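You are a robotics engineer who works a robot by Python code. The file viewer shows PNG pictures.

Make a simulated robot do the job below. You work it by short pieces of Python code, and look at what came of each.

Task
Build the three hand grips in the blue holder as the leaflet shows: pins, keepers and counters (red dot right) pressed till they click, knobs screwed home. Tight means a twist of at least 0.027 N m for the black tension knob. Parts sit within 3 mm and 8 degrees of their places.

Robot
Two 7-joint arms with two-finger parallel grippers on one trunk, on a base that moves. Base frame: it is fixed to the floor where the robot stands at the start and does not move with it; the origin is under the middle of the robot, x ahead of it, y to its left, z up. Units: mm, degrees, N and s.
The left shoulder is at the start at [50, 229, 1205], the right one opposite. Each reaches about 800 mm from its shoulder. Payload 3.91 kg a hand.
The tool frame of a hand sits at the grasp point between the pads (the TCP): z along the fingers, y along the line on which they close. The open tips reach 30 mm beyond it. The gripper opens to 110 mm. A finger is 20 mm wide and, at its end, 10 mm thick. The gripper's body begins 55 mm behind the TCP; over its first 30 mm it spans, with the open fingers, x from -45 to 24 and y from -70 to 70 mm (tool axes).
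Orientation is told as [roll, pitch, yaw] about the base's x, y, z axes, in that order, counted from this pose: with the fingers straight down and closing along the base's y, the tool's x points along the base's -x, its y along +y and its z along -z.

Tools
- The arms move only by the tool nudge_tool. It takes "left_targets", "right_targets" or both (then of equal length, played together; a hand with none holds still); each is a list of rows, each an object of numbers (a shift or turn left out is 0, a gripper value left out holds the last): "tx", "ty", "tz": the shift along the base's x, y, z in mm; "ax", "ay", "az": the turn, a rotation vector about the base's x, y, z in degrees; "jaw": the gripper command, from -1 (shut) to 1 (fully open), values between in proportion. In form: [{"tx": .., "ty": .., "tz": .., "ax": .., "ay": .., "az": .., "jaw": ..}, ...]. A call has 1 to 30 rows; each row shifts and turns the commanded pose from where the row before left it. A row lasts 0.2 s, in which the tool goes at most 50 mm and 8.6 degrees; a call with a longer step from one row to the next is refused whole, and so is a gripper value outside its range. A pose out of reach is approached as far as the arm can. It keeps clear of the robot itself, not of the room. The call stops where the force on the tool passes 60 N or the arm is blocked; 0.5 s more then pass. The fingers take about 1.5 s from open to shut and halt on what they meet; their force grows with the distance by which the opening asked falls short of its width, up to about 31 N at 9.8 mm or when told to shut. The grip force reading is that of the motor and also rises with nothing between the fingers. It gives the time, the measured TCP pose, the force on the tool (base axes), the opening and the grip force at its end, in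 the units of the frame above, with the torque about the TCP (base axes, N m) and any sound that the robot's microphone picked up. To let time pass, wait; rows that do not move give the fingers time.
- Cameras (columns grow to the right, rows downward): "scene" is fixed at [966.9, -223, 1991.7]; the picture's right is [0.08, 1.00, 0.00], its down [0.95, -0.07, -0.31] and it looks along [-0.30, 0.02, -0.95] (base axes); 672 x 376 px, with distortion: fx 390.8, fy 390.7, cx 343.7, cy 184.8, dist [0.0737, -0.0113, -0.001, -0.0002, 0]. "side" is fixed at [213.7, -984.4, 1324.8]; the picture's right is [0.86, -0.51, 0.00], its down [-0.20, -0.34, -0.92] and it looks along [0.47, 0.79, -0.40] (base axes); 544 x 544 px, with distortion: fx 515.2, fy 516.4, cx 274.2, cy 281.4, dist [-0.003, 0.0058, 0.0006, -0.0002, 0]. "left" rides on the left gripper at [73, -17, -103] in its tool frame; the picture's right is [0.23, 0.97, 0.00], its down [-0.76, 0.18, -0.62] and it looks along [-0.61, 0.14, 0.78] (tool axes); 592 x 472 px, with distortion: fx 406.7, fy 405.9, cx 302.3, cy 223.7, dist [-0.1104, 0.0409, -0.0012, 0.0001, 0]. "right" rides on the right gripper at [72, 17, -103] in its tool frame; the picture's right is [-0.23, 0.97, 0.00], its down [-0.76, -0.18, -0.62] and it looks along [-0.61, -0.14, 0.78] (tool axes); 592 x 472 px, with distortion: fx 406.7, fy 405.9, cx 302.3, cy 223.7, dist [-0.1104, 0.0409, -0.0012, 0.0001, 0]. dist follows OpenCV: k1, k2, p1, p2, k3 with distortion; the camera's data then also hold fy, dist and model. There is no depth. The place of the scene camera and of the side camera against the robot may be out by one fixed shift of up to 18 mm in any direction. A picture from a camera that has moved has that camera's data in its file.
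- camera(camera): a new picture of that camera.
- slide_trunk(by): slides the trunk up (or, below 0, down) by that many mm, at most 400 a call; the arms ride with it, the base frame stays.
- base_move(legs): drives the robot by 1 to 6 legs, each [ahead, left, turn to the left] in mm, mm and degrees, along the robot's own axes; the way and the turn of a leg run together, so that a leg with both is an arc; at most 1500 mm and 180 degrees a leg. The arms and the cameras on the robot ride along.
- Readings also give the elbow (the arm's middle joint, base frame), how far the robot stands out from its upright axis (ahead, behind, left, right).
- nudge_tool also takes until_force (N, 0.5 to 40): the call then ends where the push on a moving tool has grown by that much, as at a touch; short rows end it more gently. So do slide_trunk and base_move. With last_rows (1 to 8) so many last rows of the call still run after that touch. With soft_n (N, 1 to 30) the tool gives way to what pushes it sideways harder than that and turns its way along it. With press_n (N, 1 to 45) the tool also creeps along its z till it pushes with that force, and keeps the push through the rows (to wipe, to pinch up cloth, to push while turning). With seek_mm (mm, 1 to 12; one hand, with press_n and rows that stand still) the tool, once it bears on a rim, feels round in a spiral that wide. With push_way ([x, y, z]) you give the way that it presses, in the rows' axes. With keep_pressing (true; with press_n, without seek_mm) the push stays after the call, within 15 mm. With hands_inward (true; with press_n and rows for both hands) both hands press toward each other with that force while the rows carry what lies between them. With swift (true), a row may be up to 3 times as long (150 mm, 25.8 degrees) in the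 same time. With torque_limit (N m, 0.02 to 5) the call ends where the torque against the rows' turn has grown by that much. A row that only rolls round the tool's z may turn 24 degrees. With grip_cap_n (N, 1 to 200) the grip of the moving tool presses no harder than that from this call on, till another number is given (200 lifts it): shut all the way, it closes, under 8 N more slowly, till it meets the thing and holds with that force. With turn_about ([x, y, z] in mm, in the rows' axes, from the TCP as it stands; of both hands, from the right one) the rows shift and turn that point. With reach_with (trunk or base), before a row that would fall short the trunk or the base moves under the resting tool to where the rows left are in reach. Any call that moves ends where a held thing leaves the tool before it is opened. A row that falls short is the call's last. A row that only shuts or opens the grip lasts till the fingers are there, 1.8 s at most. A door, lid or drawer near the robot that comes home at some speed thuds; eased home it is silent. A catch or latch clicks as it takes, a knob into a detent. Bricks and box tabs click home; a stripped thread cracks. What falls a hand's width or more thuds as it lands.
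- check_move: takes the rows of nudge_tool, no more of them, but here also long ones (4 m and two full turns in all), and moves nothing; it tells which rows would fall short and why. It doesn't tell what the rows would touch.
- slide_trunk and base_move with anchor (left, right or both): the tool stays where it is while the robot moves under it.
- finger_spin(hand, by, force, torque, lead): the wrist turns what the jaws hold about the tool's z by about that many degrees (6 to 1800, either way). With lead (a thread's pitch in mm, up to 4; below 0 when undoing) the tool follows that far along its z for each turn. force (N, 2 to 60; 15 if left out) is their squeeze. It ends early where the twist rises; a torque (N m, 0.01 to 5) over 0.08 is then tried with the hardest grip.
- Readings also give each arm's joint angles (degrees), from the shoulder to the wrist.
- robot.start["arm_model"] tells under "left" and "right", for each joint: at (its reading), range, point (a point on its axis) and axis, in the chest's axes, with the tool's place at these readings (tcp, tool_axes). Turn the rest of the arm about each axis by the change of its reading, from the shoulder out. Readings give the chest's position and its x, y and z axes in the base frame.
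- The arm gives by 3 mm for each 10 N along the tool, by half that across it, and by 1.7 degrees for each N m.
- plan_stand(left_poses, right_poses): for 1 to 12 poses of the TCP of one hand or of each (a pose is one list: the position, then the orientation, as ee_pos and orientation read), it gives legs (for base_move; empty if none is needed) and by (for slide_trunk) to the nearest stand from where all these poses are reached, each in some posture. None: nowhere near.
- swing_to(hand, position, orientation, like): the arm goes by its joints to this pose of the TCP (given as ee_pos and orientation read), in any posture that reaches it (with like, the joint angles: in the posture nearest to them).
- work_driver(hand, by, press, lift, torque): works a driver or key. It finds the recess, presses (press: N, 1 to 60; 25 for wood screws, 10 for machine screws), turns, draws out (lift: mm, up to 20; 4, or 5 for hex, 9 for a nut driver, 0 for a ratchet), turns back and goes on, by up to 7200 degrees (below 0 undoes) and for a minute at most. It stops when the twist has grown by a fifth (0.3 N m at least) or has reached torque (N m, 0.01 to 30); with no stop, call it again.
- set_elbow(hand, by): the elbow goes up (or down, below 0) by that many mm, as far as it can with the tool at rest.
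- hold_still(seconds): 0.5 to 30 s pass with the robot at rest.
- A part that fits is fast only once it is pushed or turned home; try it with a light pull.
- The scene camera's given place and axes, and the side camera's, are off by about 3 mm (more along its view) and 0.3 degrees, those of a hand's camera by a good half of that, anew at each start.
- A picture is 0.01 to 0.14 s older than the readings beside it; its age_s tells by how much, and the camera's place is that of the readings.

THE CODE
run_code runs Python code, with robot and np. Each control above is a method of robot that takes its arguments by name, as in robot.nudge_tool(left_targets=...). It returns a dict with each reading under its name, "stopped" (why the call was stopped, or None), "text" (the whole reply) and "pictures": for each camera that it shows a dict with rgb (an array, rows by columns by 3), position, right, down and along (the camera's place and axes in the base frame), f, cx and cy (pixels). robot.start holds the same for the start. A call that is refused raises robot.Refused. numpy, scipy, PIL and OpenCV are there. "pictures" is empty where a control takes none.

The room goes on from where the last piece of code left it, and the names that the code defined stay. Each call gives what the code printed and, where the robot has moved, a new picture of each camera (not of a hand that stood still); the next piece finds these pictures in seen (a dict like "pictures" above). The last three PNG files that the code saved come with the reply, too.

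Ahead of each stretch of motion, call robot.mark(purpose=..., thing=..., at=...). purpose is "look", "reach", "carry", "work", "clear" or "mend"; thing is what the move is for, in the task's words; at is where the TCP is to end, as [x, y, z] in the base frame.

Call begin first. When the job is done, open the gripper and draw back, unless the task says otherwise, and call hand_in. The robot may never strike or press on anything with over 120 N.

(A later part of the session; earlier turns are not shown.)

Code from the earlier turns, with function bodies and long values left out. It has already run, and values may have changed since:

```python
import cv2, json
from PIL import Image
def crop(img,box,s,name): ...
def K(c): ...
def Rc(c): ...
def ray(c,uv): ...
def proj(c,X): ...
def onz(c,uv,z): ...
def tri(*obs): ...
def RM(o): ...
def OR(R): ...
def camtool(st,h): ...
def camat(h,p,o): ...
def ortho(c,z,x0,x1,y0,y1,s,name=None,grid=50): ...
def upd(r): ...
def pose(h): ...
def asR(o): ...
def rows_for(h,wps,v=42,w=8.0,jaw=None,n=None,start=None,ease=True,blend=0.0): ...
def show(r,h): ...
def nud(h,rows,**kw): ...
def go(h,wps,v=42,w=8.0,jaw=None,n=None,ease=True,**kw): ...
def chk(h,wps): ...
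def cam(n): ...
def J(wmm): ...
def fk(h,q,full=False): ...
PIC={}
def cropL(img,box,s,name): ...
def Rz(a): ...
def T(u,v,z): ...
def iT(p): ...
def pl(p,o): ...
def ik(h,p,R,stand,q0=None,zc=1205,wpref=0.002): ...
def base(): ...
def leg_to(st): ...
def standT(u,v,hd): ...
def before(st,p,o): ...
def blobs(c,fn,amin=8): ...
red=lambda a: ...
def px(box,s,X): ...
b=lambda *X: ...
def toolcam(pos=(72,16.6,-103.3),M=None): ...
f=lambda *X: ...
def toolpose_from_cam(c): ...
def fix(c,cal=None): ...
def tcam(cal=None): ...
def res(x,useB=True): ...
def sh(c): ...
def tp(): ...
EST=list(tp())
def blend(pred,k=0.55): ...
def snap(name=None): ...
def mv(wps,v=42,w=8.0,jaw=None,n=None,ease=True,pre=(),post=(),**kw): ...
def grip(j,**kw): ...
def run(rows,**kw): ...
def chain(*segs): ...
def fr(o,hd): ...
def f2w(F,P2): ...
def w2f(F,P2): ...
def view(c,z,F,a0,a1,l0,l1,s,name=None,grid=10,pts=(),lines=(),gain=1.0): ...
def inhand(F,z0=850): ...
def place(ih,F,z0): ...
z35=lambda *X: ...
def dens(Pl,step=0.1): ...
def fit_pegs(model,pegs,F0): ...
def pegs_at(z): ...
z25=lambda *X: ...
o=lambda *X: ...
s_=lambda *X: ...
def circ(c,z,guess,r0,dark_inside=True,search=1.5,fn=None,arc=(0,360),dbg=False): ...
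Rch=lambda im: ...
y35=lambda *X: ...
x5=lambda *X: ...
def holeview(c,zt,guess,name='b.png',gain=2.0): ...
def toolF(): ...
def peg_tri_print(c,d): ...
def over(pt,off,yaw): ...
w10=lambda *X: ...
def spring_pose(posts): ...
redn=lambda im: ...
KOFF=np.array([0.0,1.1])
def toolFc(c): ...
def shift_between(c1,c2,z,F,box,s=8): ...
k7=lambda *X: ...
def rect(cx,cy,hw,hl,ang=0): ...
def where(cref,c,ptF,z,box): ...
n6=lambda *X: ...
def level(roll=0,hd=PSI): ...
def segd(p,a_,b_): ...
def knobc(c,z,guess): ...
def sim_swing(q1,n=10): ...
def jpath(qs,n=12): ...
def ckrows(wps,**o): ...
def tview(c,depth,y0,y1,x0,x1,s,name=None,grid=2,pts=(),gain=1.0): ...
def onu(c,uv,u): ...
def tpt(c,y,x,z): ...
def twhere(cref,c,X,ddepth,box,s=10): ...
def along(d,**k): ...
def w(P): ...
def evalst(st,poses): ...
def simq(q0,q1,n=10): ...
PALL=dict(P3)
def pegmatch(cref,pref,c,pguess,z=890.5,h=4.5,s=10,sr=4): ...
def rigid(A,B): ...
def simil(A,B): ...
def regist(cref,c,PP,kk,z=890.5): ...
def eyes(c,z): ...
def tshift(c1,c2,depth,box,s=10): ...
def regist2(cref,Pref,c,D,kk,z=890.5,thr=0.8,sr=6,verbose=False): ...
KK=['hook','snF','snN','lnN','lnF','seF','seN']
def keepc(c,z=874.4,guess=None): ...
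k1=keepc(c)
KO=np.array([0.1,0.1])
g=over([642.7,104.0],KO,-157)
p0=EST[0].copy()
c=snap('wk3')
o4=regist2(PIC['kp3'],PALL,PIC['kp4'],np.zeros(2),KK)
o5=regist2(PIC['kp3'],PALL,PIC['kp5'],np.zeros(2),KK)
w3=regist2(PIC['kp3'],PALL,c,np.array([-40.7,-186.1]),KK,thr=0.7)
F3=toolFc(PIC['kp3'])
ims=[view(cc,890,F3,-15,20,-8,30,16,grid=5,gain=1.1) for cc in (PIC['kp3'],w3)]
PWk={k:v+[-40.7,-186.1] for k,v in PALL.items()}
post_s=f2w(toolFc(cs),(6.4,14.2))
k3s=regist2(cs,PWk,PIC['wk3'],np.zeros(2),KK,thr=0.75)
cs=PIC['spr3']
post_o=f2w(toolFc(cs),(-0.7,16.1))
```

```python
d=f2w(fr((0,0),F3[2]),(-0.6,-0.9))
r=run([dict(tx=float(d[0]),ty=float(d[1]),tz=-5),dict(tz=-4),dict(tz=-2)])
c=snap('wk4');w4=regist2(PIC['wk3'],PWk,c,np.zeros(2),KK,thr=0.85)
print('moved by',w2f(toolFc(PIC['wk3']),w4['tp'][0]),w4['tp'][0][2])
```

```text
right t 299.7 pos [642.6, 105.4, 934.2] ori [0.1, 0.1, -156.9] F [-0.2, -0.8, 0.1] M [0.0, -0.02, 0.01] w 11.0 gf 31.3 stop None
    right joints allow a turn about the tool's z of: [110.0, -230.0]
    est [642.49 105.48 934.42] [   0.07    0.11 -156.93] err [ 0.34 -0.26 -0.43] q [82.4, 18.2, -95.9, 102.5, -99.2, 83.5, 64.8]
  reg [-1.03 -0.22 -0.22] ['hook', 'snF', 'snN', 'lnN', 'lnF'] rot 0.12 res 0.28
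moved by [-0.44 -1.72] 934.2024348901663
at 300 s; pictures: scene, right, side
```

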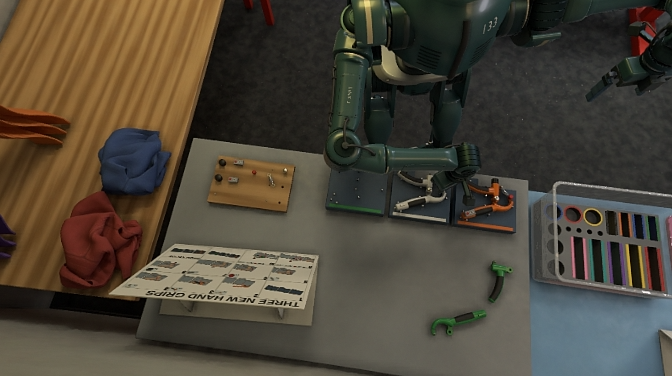

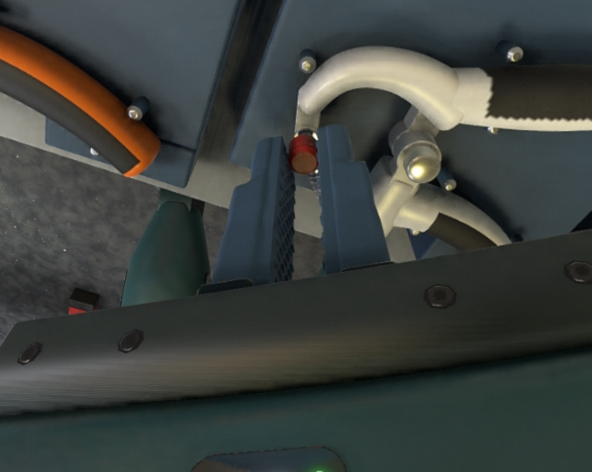

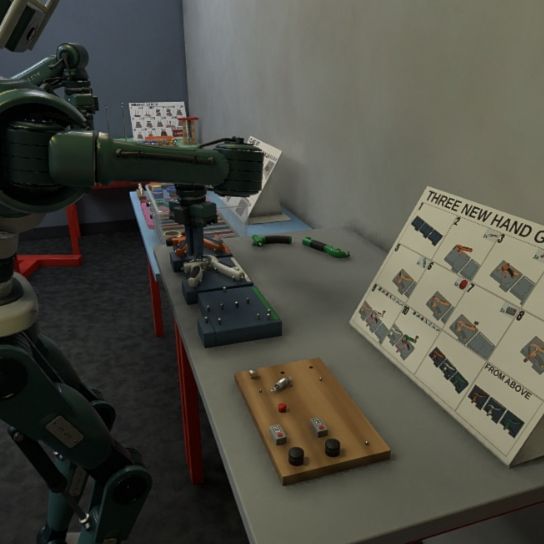

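```python
robot.mark(purpose='work', thing='red keeper for the white grip', at=[642.5,105.5,924.3])
d=f2w(fr((0,0),F3[2]),(-0.1,0.55))
r=run([dict(tx=float(d[0]),ty=float(d[1]),tz=-1)]+[dict(tz=-1.5)]*9,until_force=15)
c=snap('wk5');w5=regist2(PIC['wk3'],PWk,c,np.zeros(2),KK,thr=0.85)
print('moved by',w2f(toolFc(PIC['wk3']),w5['tp'][0]),w5['tp'][0][2])
ims=[np.array(cropL(np.clip(PIC[k]['rgb']*1.5,0,255).astype(np.uint8),(270,90,340,185),6,'a.png')) for k in ('wk5','kp5')]
Image.fromarray(np.hstack(ims)).save('a.png')
```

```text
right t 302.1 pos [642.8, 106.3, 924.0] ori [0.3, 0.4, -156.8] F [-0.7, 0.4, 7.6] M [-0.13, -0.01, 0.0] w 11.0 gf 31.5 stop None
    right joints allow a turn about the tool's z of: [110.0, -230.0] | heard: snap
    est [642.26 105.77 924.04] [   0.27    0.34 -156.81] err [-0.7  -0.02  4.12] q [81.4, 17.9, -96.7, 101.8, -100.5, 82.7, 64.7]
  reg [-1.24 -0.82 -0.98] ['hook', 'snF', 'snN', 'lnF'] rot 0.04 res 0.62
moved by [-0.32 -2.25] 923.0531717127856
at 302 s; pictures: scene, right, side, a.png
```

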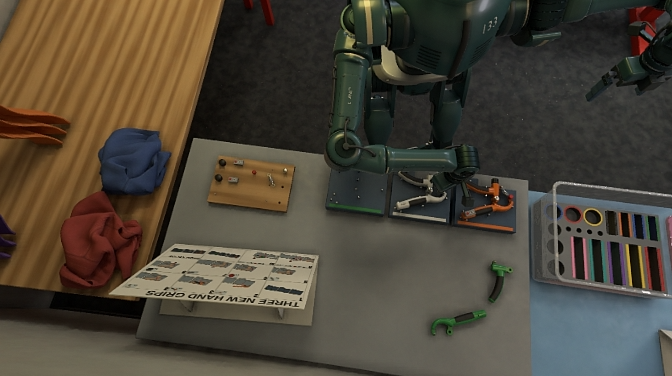

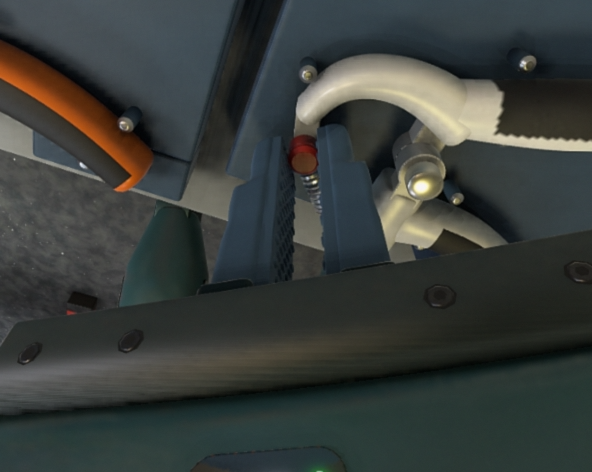

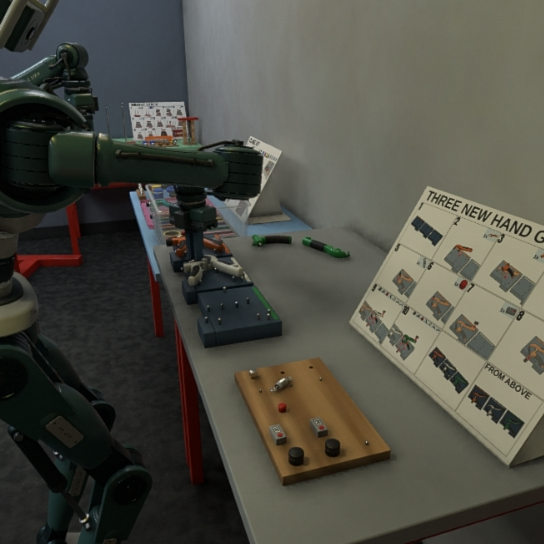

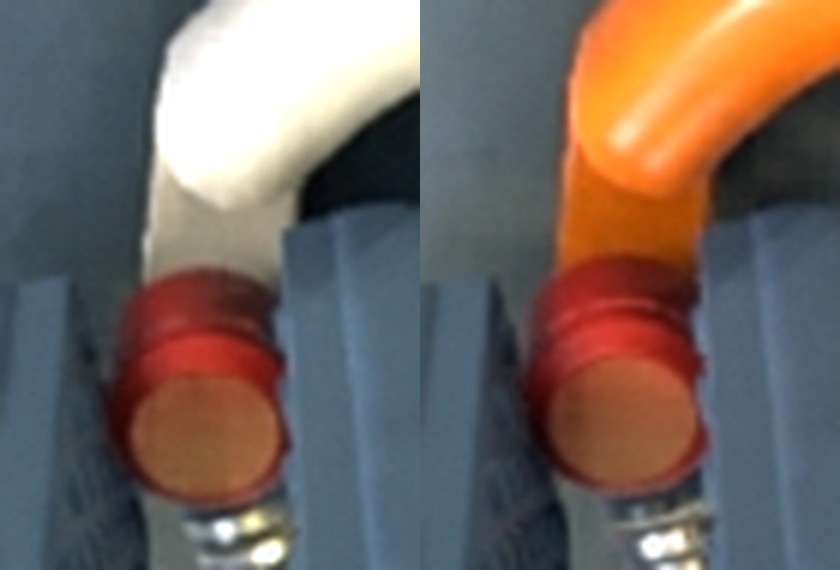

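```python
robot.mark(purpose='clear', thing='red keeper for the white grip', at=[642,105,960])
r=run([dict(tz=2.4),dict(jaw=J(19))]);EST[:]=list(tp())
cs=PIC['wsp0'];dot=onz(cs,[331,257],876.3);print(dot)
g=np.array([557.7,-520.0])
robot.mark(purpose='reach', thing='counter for the white grip', at=[float(g[0]),float(g[1]),899.2])
p0=EST[0].copy()
r=mv([(p0+[0,0,22],None,J(19)),(p0+[-4,-40,38],[0,0,-153],J(19)),(np.r_[g+[5,45],957],[0,0,-106],J(28)),(np.r_[g,929],[0,0,-102.5],J(28))],post=[{}])
c=snap('wc0')
ims=[view(cc,876.3,toolFc(cc),-25,25,-25,25,12,grid=5,lines=[rect(0,0,7.25,13.65)]) for cc in (PIC['ct0'],c)]
Image.fromarray(np.hstack(ims)).save('a.png')
```

```text
right t 302.7 pos [642.0, 105.3, 922.3] ori [0.0, -0.1, -156.8] F [0.0, -0.7, -0.6] M [-0.02, 0.0, -0.01] w 19.2 gf 0.1 stop None
    right joints allow a turn about the tool's z of: [110.0, -230.0]
    est [642.63 104.94 922.74] [   0.03   -0.13 -156.8 ] err [ 0.38 -0.83 -3.7 ] q [81.2, 18.0, -96.7, 101.6, -100.1, 82.6, 64.3]
[ 554.83 -529.21  876.3 ]
right t 306.5 pos [557.9, -519.9, 927.6] ori [0.1, 0.6, -102.8] F [-0.6, 0.0, -0.2] M [0.01, -0.03, -0.01] w 27.9 gf 0.2 stop None
    right joints allow a turn about the tool's z of: [260.0, -80.0]
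    est [ 557.5  -519.79  928.42] [  -0.01    0.29 -102.7 ] err [-0.2   0.21 -0.58] q [81.6, 101.6, -99.0, 86.3, -86.5, 73.0, -90.6]
at 306 s; pictures: scene, right, side, a.png
```

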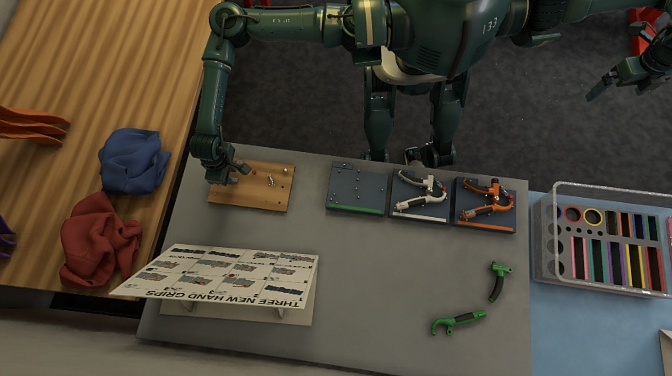

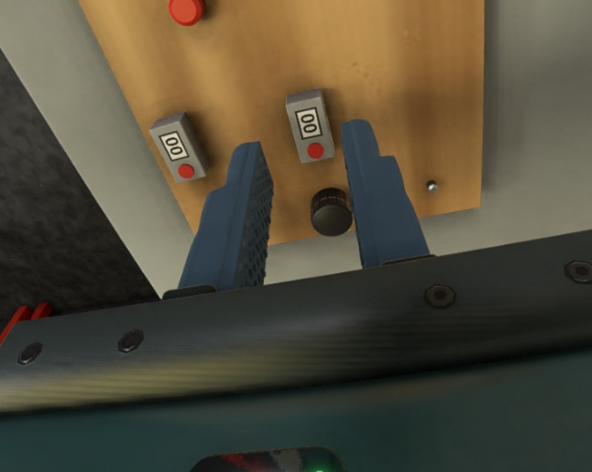

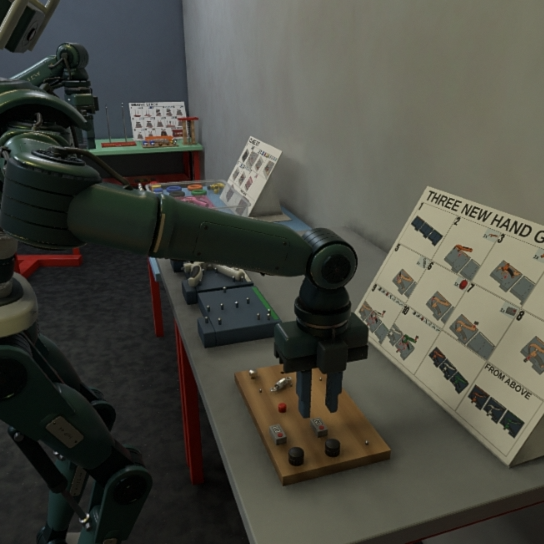

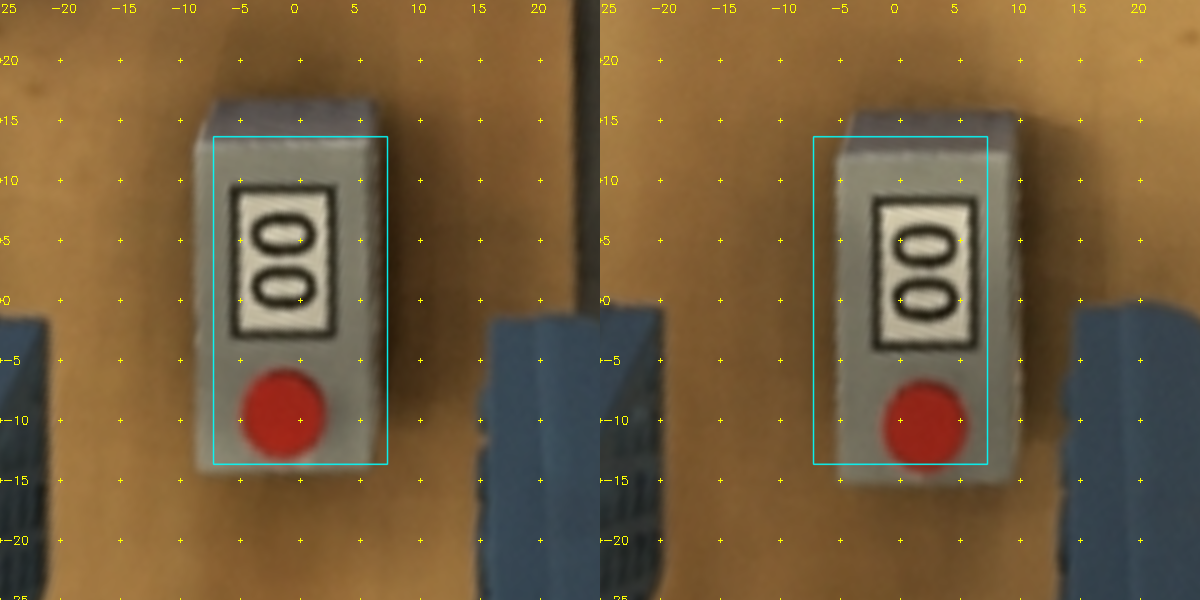

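```python
g=f2w(toolF(),(2.1,-1.3));yw=OR(EST[1])[2]
r=mv([(np.r_[g,912],[0,0,yw]),(np.r_[g,899.1],[0,0,yw])],v=12,jaw=J(26))
c=snap('wc1');t=tshift(PIC['ct1'],c,23,(-5,5,-13,11));print(t)
if np.abs(t[0]).max()<2 and t[1]>0.8:
    r=grip(-1);c=snap('wc2');print(tshift(PIC['ct2'],c,23,(-5,4,-13,11)),tshift(PIC['ct2'],c,23,(-5,4,-13,-5)),tshift(PIC['ct2'],c,23,(-5,4,3,11)))
ims=[view(cc,876.3,toolFc(cc),-25,25,-25,25,12,grid=5,lines=[rect(0,0,7.25,13.65)]) for cc in (PIC['ct2'],c)]
Image.fromarray(np.hstack(ims)).save('a.png')
```

```text
right t 307.5 pos [560.4, -521.5, 899.5] ori [0.0, 0.2, -102.8] F [-0.3, 0.6, -1.2] M [0.03, -0.01, -0.04] w 26.2 gf 0.0 stop None
    right joints allow a turn about the tool's z of: [260.0, -80.0]
    est [ 559.39 -521.54  899.37] [   0.02    0.1  -102.75] err [ 0.13 -0.02  0.27] q [79.2, 99.3, -102.3, 83.9, -85.3, 67.4, -91.0]
(array([-0.5,  1.1]), 0.97)
right t 308.3 pos [560.4, -521.6, 899.5] ori [0.0, 0.2, -102.8] F [-0.1, 0.0, -0.2] M [-0.03, 0.0, 0.05] w 14.3 gf 31.1 stop None
    right joints allow a turn about the tool's z of: [260.0, -80.0]
(array([0.1, 0.9]), 0.98) (array([0.2, 1. ]), 0.95) (array([0.1, 0.9]), 0.98)
at 308 s; pictures: scene, right, side, a.png
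```

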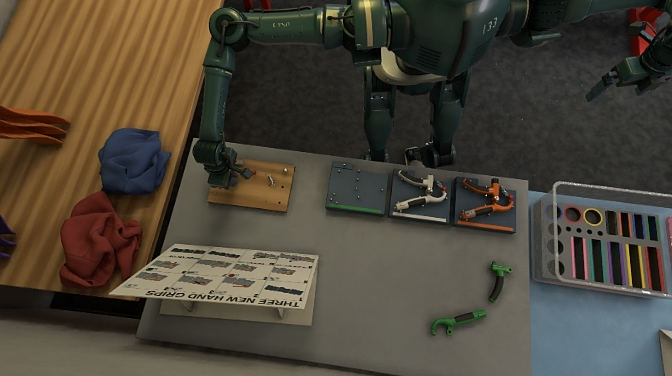

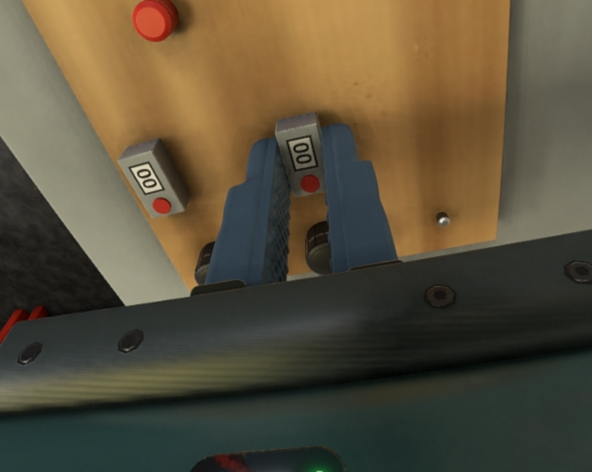

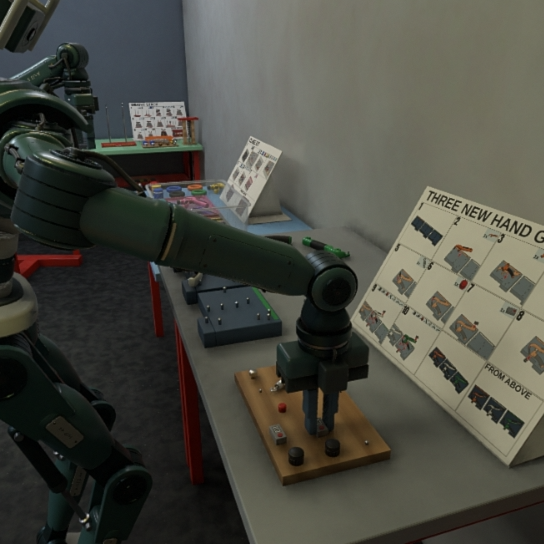

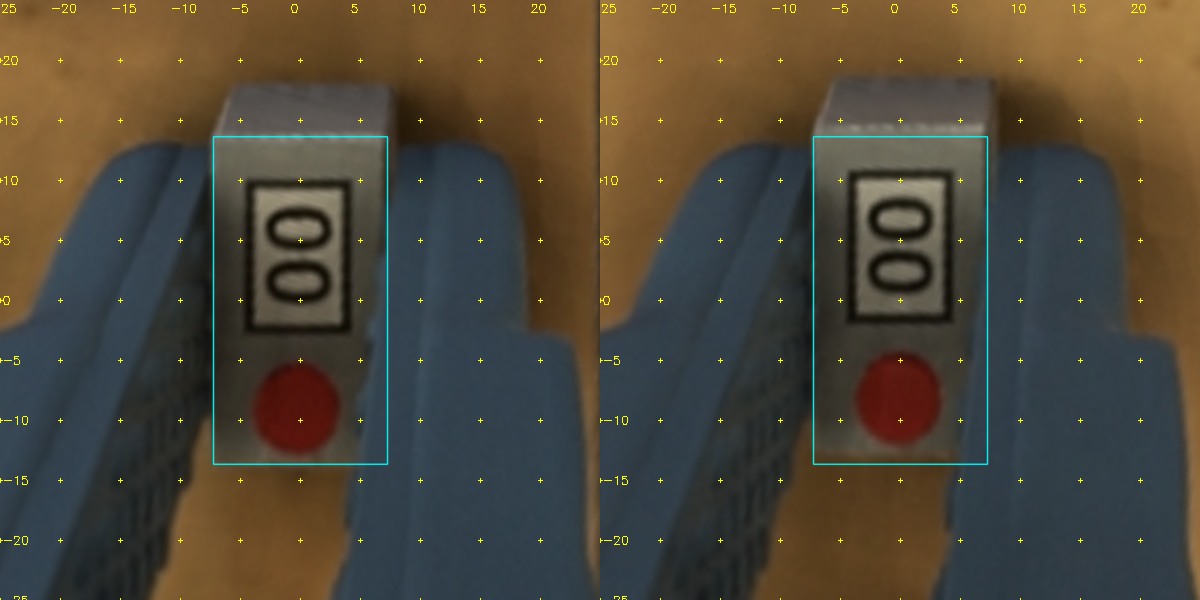

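```python
g=np.array([725.7,162.0])+[-41.3,-186.6]+f2w(fr((0,0),-79.5+90),(0,-0.9))
robot.mark(purpose='carry', thing='counter for the white grip', at=[float(g[0]),float(g[1]),936.5])
p0=EST[0].copy()
r=mv([(p0+[0,0,25],None),(p0+[10,45,60],[0,0,-100]),(np.r_[g+[-8,-35],960],[0,0,-80.5]),(np.r_[g,946],[0,0,-79.5])],post=[{}])
c=snap('wc3')
KC=['lnN','lnF','leN','leF','seF','snF']
o5=regist2(PIC['ct4'],PALL,PIC['ct5'],np.zeros(2),KC,verbose=True)
w3=regist2(PIC['ct4'],PALL,c,np.array([-41.3,-186.6]),KC,thr=0.7,verbose=True)
F4=toolFc(PIC['ct4']);print([(w2f(F4,x['tp'][0]),x['tp'][0][2]) for x in (o5,w3)])
ims=[view(cc,903,F4,-30,30,-20,60,10,grid=5,gain=1.1) for cc in (PIC['ct4'],w3)]
Image.fromarray(np.hstack(ims)).save('a.png')
```

```text
right t 311.8 pos [683.2, -25.9, 945.0] ori [0.1, -0.1, -79.6] F [0.5, 0.1, -0.2] M [0.03, 0.0, -0.04] w 14.2 gf 30.8 stop None
    right joints allow a turn about the tool's z of: [200.0, -140.0]
    est [683.98 -25.57 945.23] [  0.02  -0.13 -79.57] err [-0.59 -0.09 -0.77] q [83.6, 40.0, -95.5, 107.4, -97.8, 82.5, -29.5]
[('lnN', array([-6.,  6.]), 1.0), ('lnF', array([-6.,  6.]), 1.0), ('leN', array([0.9, 2.5]), 0.98), ('leF', array([0. , 2.1]), 0.93), ('seF', array([-0.1,  0.6]), 0.97), ('snF', array([-6.,  6.]), 1.0)]
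Traceback (most recent call last):
  File "code143", line 7, in <module>
    o5=regist2(PIC['ct4'],PALL,PIC['ct5'],np.zeros(2),KC,verbose=True)
  File "code131", line 8, in regist2
    s=simil(A,Bq);cp=c['position'];H=cp[2]-z
  File "code103", line 3, in simil
    z=(b@[1,1j])@np.conj(a@[1,1j])/((a**2).sum());return abs(z),np.degrees(np.angle(z)),np.round((a@[1,1j])*z-(b@[1,1j]),2)
       ~^~~~~~~
ValueError: matmul: Input operand 1 has a mismatch in its core dimension 0, with gufunc signature (n?,k),(k,m?)->(n?,m?) (size 2 is different from 0)
at 312 s; pictures: scene, right, side
```

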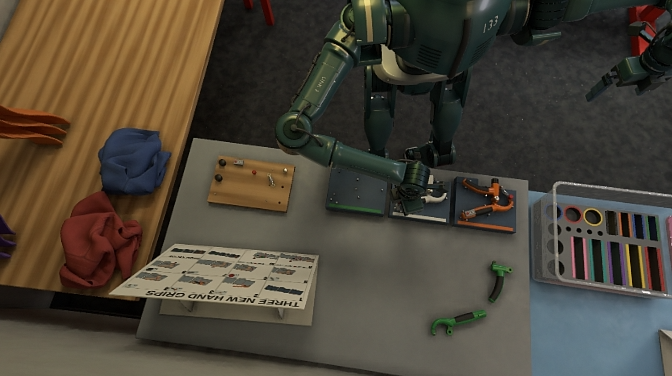

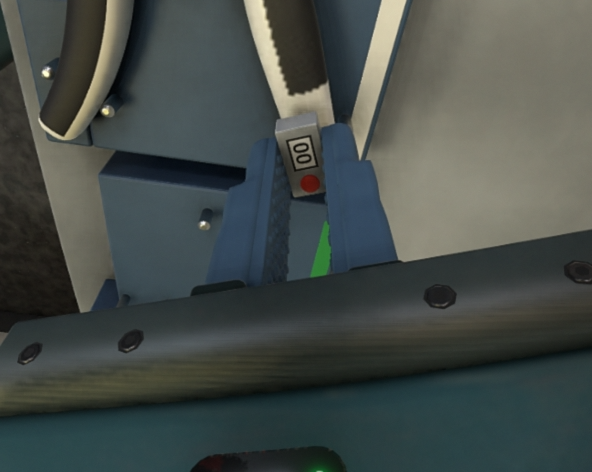

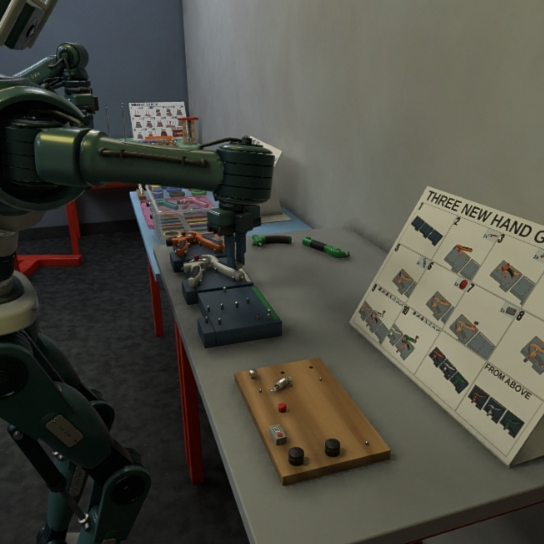

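```python
c=PIC['wc3']
ims=[view(cc,903.3,toolFc(cc),-18,18,-16,52,11,grid=5,gain=1.1) for cc in (PIC['ct4'],PIC['ct5'],c)]
Image.fromarray(np.hstack(ims)).save('a.png')
def wh2(c1,c2,z1,z2,box,s=10,sr=4,ch=0):
    g=lambda im:im[...,ch].astype(np.float32)
    g1=g(view(c1,z1,toolFc(c1),*box,s,grid=0));g2=g(view(c2,z2,toolFc(c2),box[0]-sr,box[1]+sr,box[2]-sr,box[3]+sr,s,grid=0))
    m=cv2.matchTemplate(g2,g1,cv2.TM_CCOEFF_NORMED);_,mx,_,l=cv2.minMaxLoc(m)
    return np.round([l[0]/s-sr,-(l[1]/s-sr)],2),round(mx,2)
for cc in (PIC['ct5'],c):
    print([wh2(PIC['ct4'],cc,903.3,903.3,b) for b in [(-8,5,13,22),(-9,-1,22,34),(-9,-1,34,44)]],wh2(PIC['ct4'],cc,890.5,890.5,(-88,-72,-2,14),ch=1))
print(w2f(toolFc(PIC['ct4']),PALL['seF']),w2f(toolFc(PIC['ct4']),PALL['seN']))
```

```text
[(array([-0.9, -0.4]), 0.98), (array([-0.7, -0.5]), 0.99), (array([-0.7, -0.6]), 1.0)] (array([0. , 1.2]), 1.0)
[(array([1. , 1.1]), 1.0), (array([0.9, 1.1]), 0.99), (array([0.9, 1.2]), 0.99)] (array([1.1, 1.7]), 0.99)
[-77.15  25.31] [-92.38  45.43]
at 312 s; pictures: a.png
```

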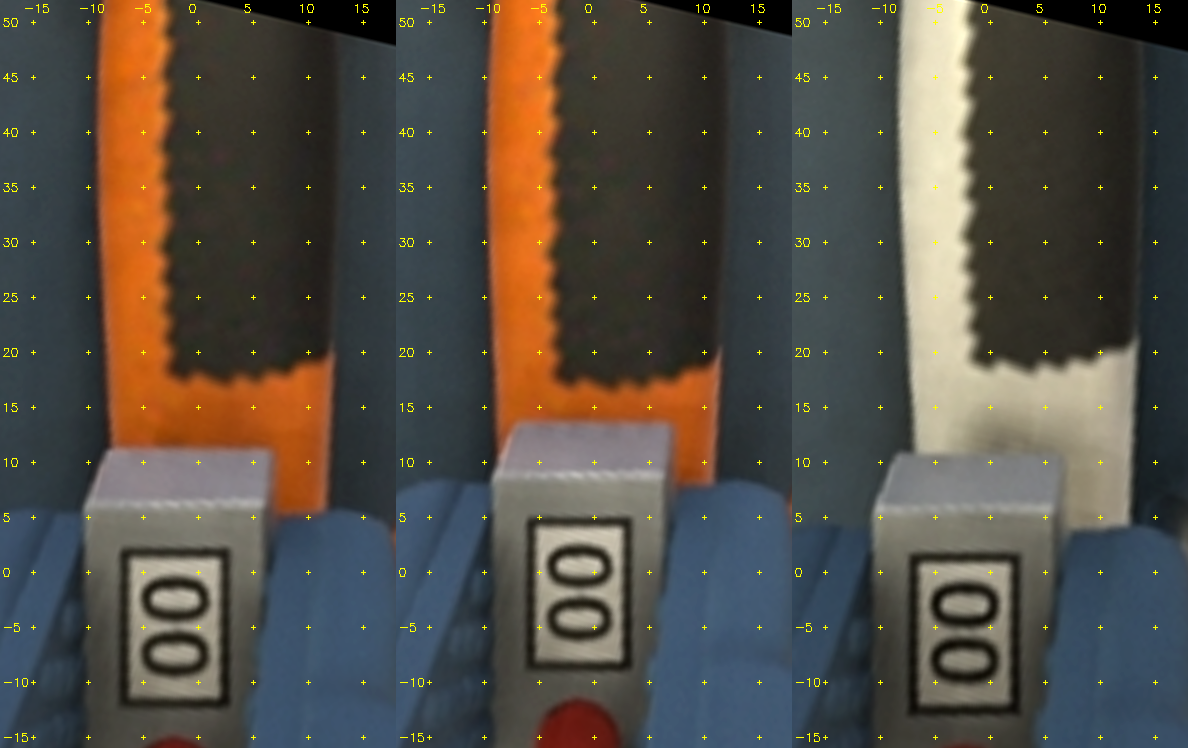

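```python
d=f2w(fr((0,0),toolF()[2]),(1.65,0.65))
r=run([dict(tx=float(d[0]),ty=float(d[1]),tz=-3.5)])
c=snap('wc4')
m=[wh2(PIC['ct4'],c,903.3,903.3,b) for b in [(-8,5,13,22),(-9,-1,22,34),(-9,-1,34,44)]];print(m)
e=np.mean([x[0] for x in m],axis=0)-[-0.7,0.45];print(e)
if np.linalg.norm(e)<1.3:
    d=f2w(fr((0,0),toolF()[2]),e)
    robot.mark(purpose='work', thing='counter for the white grip', at=[float(EST[0][0]),float(EST[0][1]),936.5])
    r=run([dict(tx=float(d[0]),ty=float(d[1]),tz=-0.5)]+[dict(tz=-1.2)]*8,until_force=8)
    c=snap('wc5');print([wh2(PIC['ct4'],c,903.3,903.3,b) for b in [(-8,5,15,22),(-9,-1,22,34),(-9,-1,34,44)]])
    ims=[view(cc,903.3,toolFc(cc),-18,18,-16,52,11,grid=5,gain=1.1) for cc in (PIC['ct5'],c)]
    Image.fromarray(np.hstack(ims)).save('a.png')
```

```text
right t 312.5 pos [685.4, -25.1, 941.2] ori [0.0, -0.3, -79.3] F [-0.6, 0.2, 1.4] M [0.02, 0.0, 0.03] w 14.2 gf 30.8 stop None
    right joints allow a turn about the tool's z of: [200.0, -140.0]
    est [685.52 -25.03 941.98] [  0.02  -0.24 -79.4 ] err [ 0.04 -0.39  0.25] q [83.4, 39.7, -95.6, 106.8, -98.0, 82.2, -30.2]
[(array([-0.6,  1.1]), 0.99), (array([-0.6,  1.1]), 1.0), (array([-0.7,  1.1]), 1.0)]
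[0.07 0.65]
right t 314.1 pos [685.5, -25.0, 941.3] ori [0.1, -0.2, -79.2] F [0.4, 0.6, 0.9] M [0.02, 0.01, 0.01] w 14.2 gf 30.8 stop stopped in row 6 (right hand): the force on the tool changed by as much as was asked; the commanded pose now lies on the row's line, as far along as the tool got
    right joints allow a turn about the tool's z of: [200.0, -140.0] | stopped in row 6 (right hand): the force on the tool changed by as much as was asked; the commanded pose now lies on the row's line, as far along as the tool got
    est [685.69 -25.23 942.27] [  0.04  -0.27 -79.19] err [ 0.22 -0.85 10.39] q [83.3, 39.7, -95.5, 106.7, -98.0, 82.3, -30.3]
[(array([-0.6,  0.9]), 1.0), (array([-0.7,  1. ]), 0.99), (array([-0.7,  1. ]), 1.0)]
at 314 s; pictures: scene, side, a.png
```

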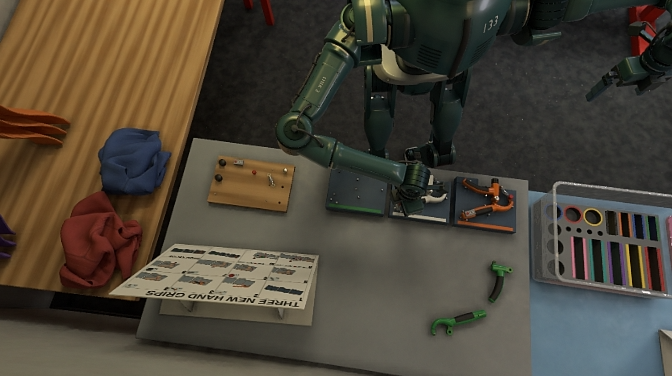

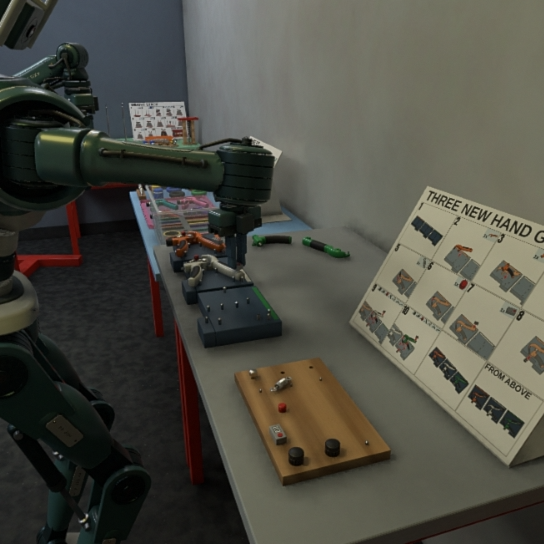

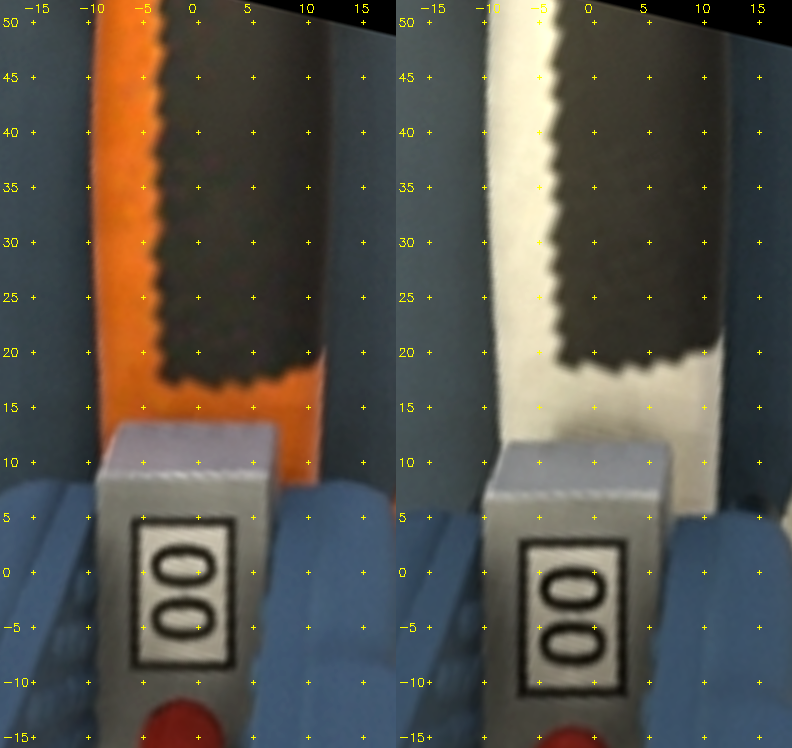

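```python
d=f2w(fr((0,0),toolF()[2]),(0.05,1.0))
r=run([dict(tz=1.2),dict(tx=float(d[0]),ty=float(d[1]))])
c=snap('wc6')
m=[wh2(PIC['ct4'],c,903.3,903.3,b) for b in [(-8,5,13,22),(-9,-1,22,34),(-9,-1,34,44)]];print(m)
print(tshift(PIC['wc2'],c,23,(-5,4,-13,11)))
e=np.mean([x[0] for x in m],axis=0)-[-0.75,0.0];print(e)
if np.linalg.norm(e)<0.8:
    d=f2w(fr((0,0),toolF()[2]),e)
    r=run([dict(tx=float(d[0]),ty=float(d[1]))]+[dict(tz=-1.2)]*9,until_force=8)
    c=snap('wc7');print([wh2(PIC['ct4'],c,903.3,903.3,b) for b in [(-8,5,15,22),(-9,-1,22,34),(-9,-1,34,44)]])
    ims=[view(cc,903.3,toolFc(cc),-18,18,-16,52,11,grid=5,gain=1.1) for cc in (PIC['ct5'],c)]
    Image.fromarray(np.hstack(ims)).save('a.png')
```

```text
right t 314.8 pos [685.8, -23.8, 943.1] ori [0.1, -0.2, -79.2] F [0.1, -0.2, 0.4] M [0.0, -0.02, 0.0] w 14.2 gf 31.1 stop None
    right joints allow a turn about the tool's z of: [200.0, -140.0]
    est [685.15 -23.56 943.4 ] [  0.03  -0.23 -79.17] err [-0.41  0.68 -0.07] q [83.4, 39.4, -95.4, 106.6, -97.9, 82.4, -30.1]
[(array([-1., -1.]), 0.98), (array([-1.1, -1. ]), 0.99), (array([-1.1, -1. ]), 0.99)]
(array([ 0., -0.]), 0.97)
[-0.32 -1.  ]
at 315 s; pictures: scene, side
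```

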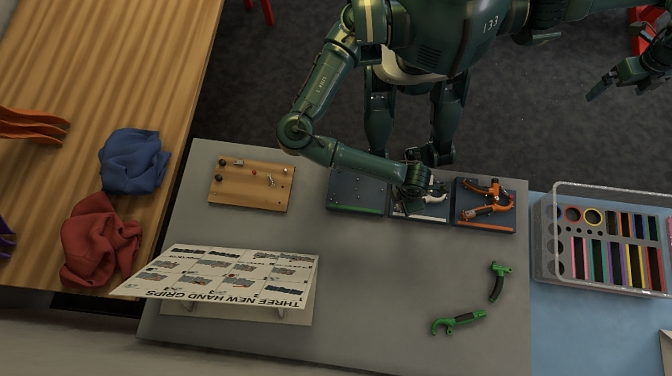

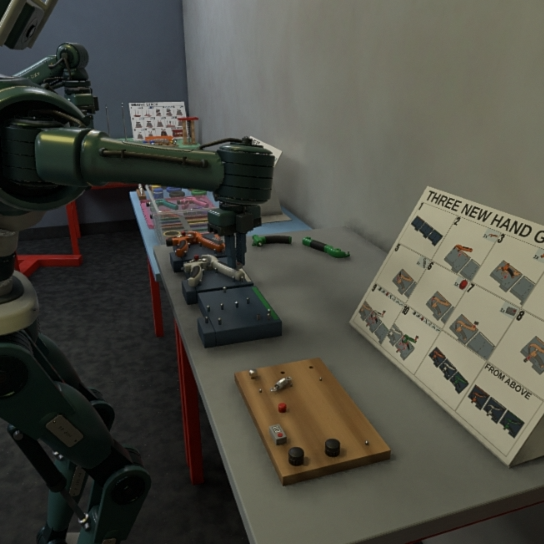

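```python
d=f2w(fr((0,0),toolF()[2]),(-0.3,-0.9))
r=run([dict(tx=float(d[0]),ty=float(d[1])),{}]+[dict(tz=-1.2)]*9,until_force=8)
c=snap('wc7');print([wh2(PIC['ct4'],c,903.3,903.3,b) for b in [(-8,5,15,22),(-9,-1,22,34),(-9,-1,34,44)]])
ims=[view(cc,903.3,toolFc(cc),-18,18,-16,52,11,grid=5,gain=1.1) for cc in (PIC['ct5'],c)]
Image.fromarray(np.hstack(ims)).save('a.png')
```

```text
right t 317.6 pos [685.6, -23.4, 937.6] ori [0.1, -0.1, -79.2] F [-0.2, 0.1, 0.5] M [0.03, 0.05, 0.02] w 14.2 gf 31.2 stop stopped in row 11 (right hand): the force on the tool changed by as much as was asked; the commanded pose now lies on the row's line, as far along as the tool got
    right joints allow a turn about the tool's z of: [200.0, -140.0] | heard: snap | stopped in row 11 (right hand): the force on the tool changed by as much as was asked; the commanded pose now lies on the row's line, as far along as the tool got
    est [685.66 -23.55 937.76] [  0.05  -0.09 -79.16] err [0.63 0.95 5.16] q [82.8, 39.5, -95.6, 106.5, -98.4, 81.9, -30.3]
[(array([-1. , -0.3]), 0.99), (array([-0.9, -0.3]), 0.99), (array([-0.9, -0.3]), 1.0)]
at 318 s; pictures: scene, right, side, a.png
```

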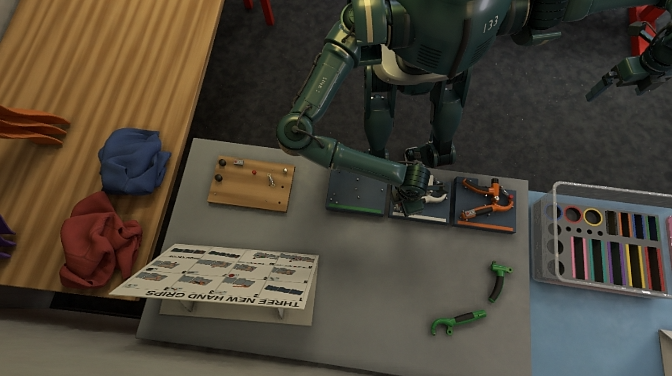

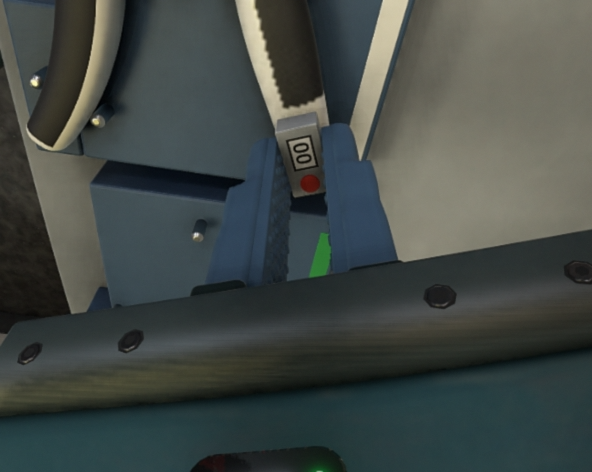

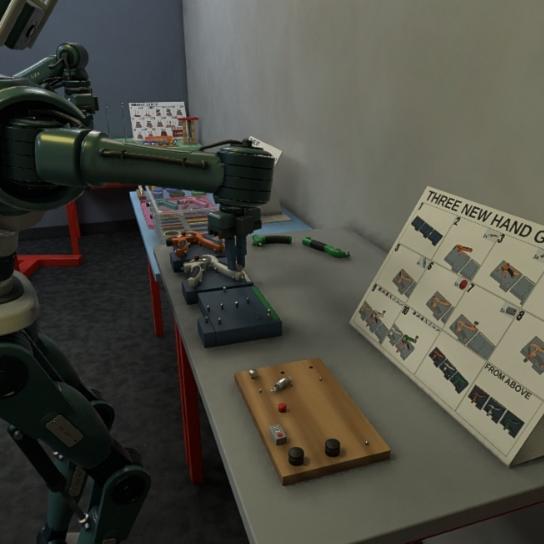

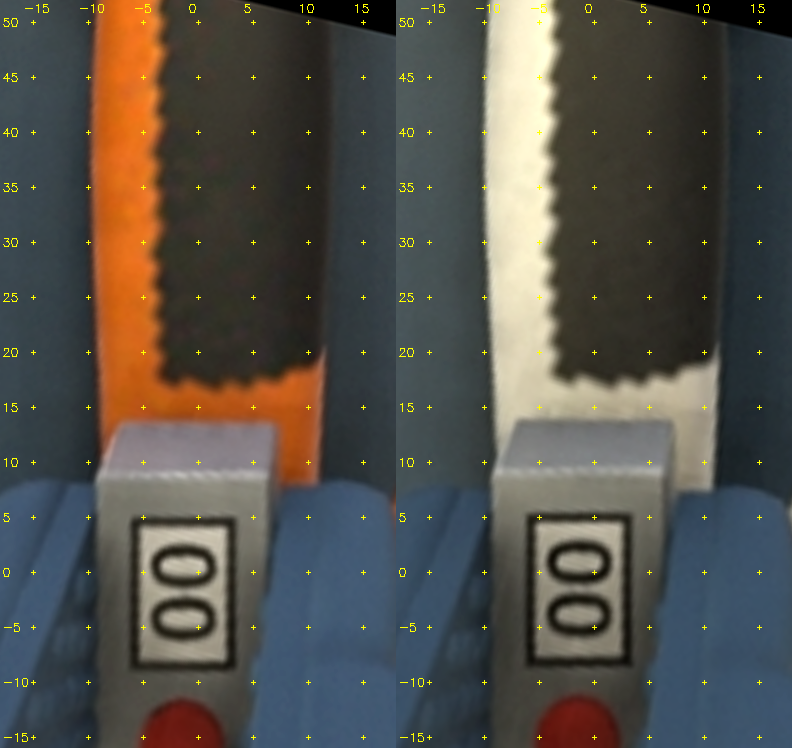

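```python
robot.mark(purpose='clear', thing='counter for the white grip', at=[685,-24,965])
r=grip(J(24));c=snap('wc8')
g=np.array([548.7,-563.5])
robot.mark(purpose='reach', thing='black tension knob for the white grip', at=[float(g[0]),float(g[1]),900.8])
p0=EST[0].copy()
r=mv([(p0+[0,0,22],None,J(24)),(p0+[-10,-40,32],[0,0,-88],J(24)),(np.r_[g+[10,45],957],[0,0,175],J(34)),(np.r_[g,932],[0,0,167.9],J(34))],post=[{}])
c=snap('wn0')
for cc in (PIC['kn0'],PIC['kn1'],c):
    k=knobc(cc,879.4,f2w(toolFc(cc),(0,0)));print(w2f(toolFc(cc),k[0]),k[1:])
ims=[view(cc,879.4,toolFc(cc),-25,25,-25,25,12,grid=5,pts=[(0,0,9.5)],gain=1.5) for cc in (PIC['kn0'],c)]
Image.fromarray(np.hstack(ims)).save('a.png')
```

```text
right t 318.1 pos [685.6, -23.5, 937.4] ori [0.0, 0.0, -79.2] F [0.5, 0.0, 0.4] M [0.01, -0.02, 0.01] w 24.4 gf 0.1 stop None
    right joints allow a turn about the tool's z of: [200.0, -140.0]
right t 322.0 pos [548.7, -565.6, 932.3] ori [0.2, -0.2, 167.9] F [-0.5, -0.1, -0.1] M [0.0, 0.03, 0.04] w 34.3 gf 0.0 stop None
    right joints allow a turn about the tool's z of: [180.0, -160.0]
    est [ 548.49 -564.73  932.32] [  0.13  -0.11 167.85] err [-0.21 -1.23  0.32] q [78.1, 99.8, -96.8, 75.9, -83.6, 72.7, -10.0]
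[-0.61 -1.84] (np.float64(9.642621609133553), 0.03250034615790831)
[ 0.8  -0.03] (np.float64(9.663912907224043), 0.028706221843551205)
[-0.67  0.2 ] (np.float64(9.654196432734103), 0.027078553516815873)
at 322 s; pictures: scene, right, side, a.png
```

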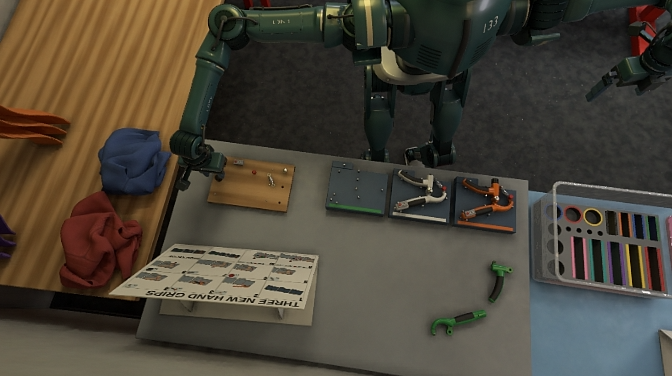

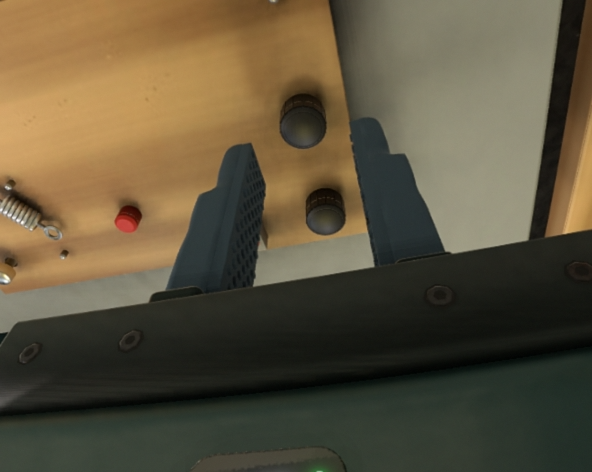

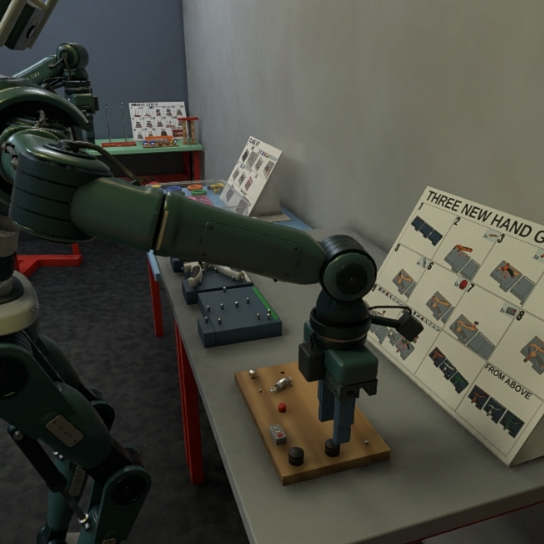

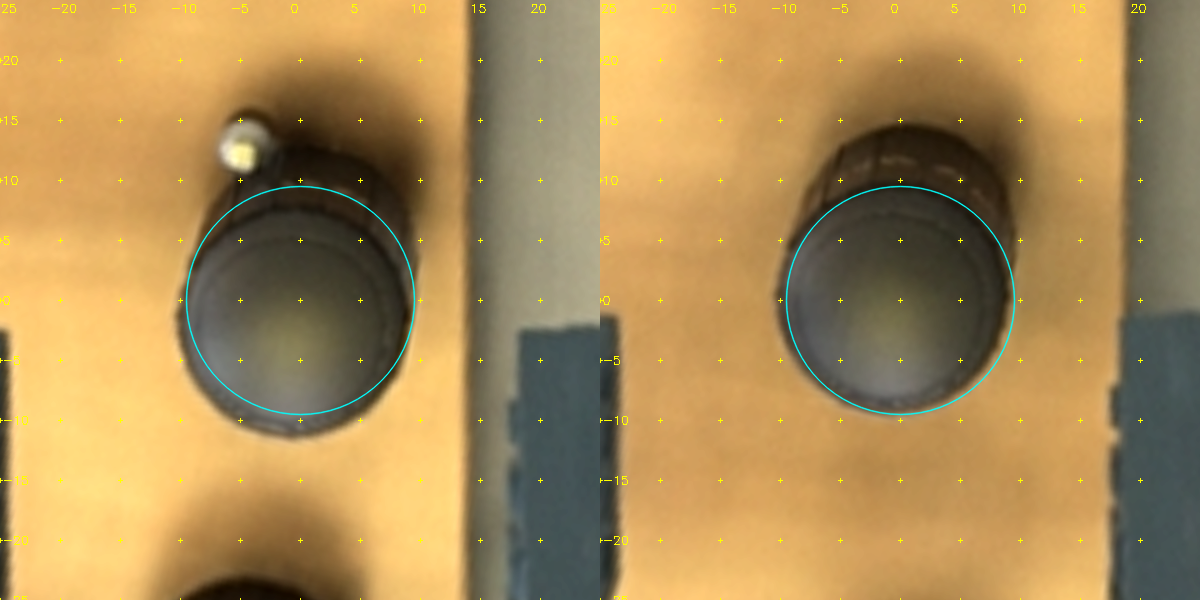

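```python
g=f2w(toolF(),(-0.6,0.0));yw=167.9
r=mv([(np.r_[g,914],[0,0,yw]),(np.r_[g,900.8],[0,0,yw])],v=12,jaw=J(30))
c=snap('wn1');k=knobc(c,879.4,f2w(toolFc(c),(0,0)));ko=w2f(toolFc(c),k[0]);print(ko,k[1:])
print(tshift(PIC['kn2'],c,21.5,(-7,7,-11,17)))
ims=[view(cc,879.4,toolFc(cc),-25,25,-25,25,12,grid=5,pts=[(0,0,9.5)],gain=1.5) for cc in (PIC['kn2'],c)]
Image.fromarray(np.hstack(ims)).save('a.png')
```

```text
right t 323.2 pos [549.1, -564.4, 899.9] ori [-0.2, -0.2, 167.7] F [-0.7, -0.1, 0.0] M [0.01, 0.01, 0.01] w 30.5 gf 0.1 stop None
    right joints allow a turn about the tool's z of: [180.0, -160.0]
    est [ 549.2  -564.38  900.59] [ -0.14  -0.11 167.8 ] err [ 0.58 -0.23 -0.21] q [75.4, 97.4, -100.8, 73.5, -80.2, 66.6, -11.2]
[ 0.43 -0.66] (np.float64(9.61510786106167), 0.02966174093839946)
(array([ 0.5, -0.5]), 0.9)
at 323 s; pictures: scene, right, side, a.png
```

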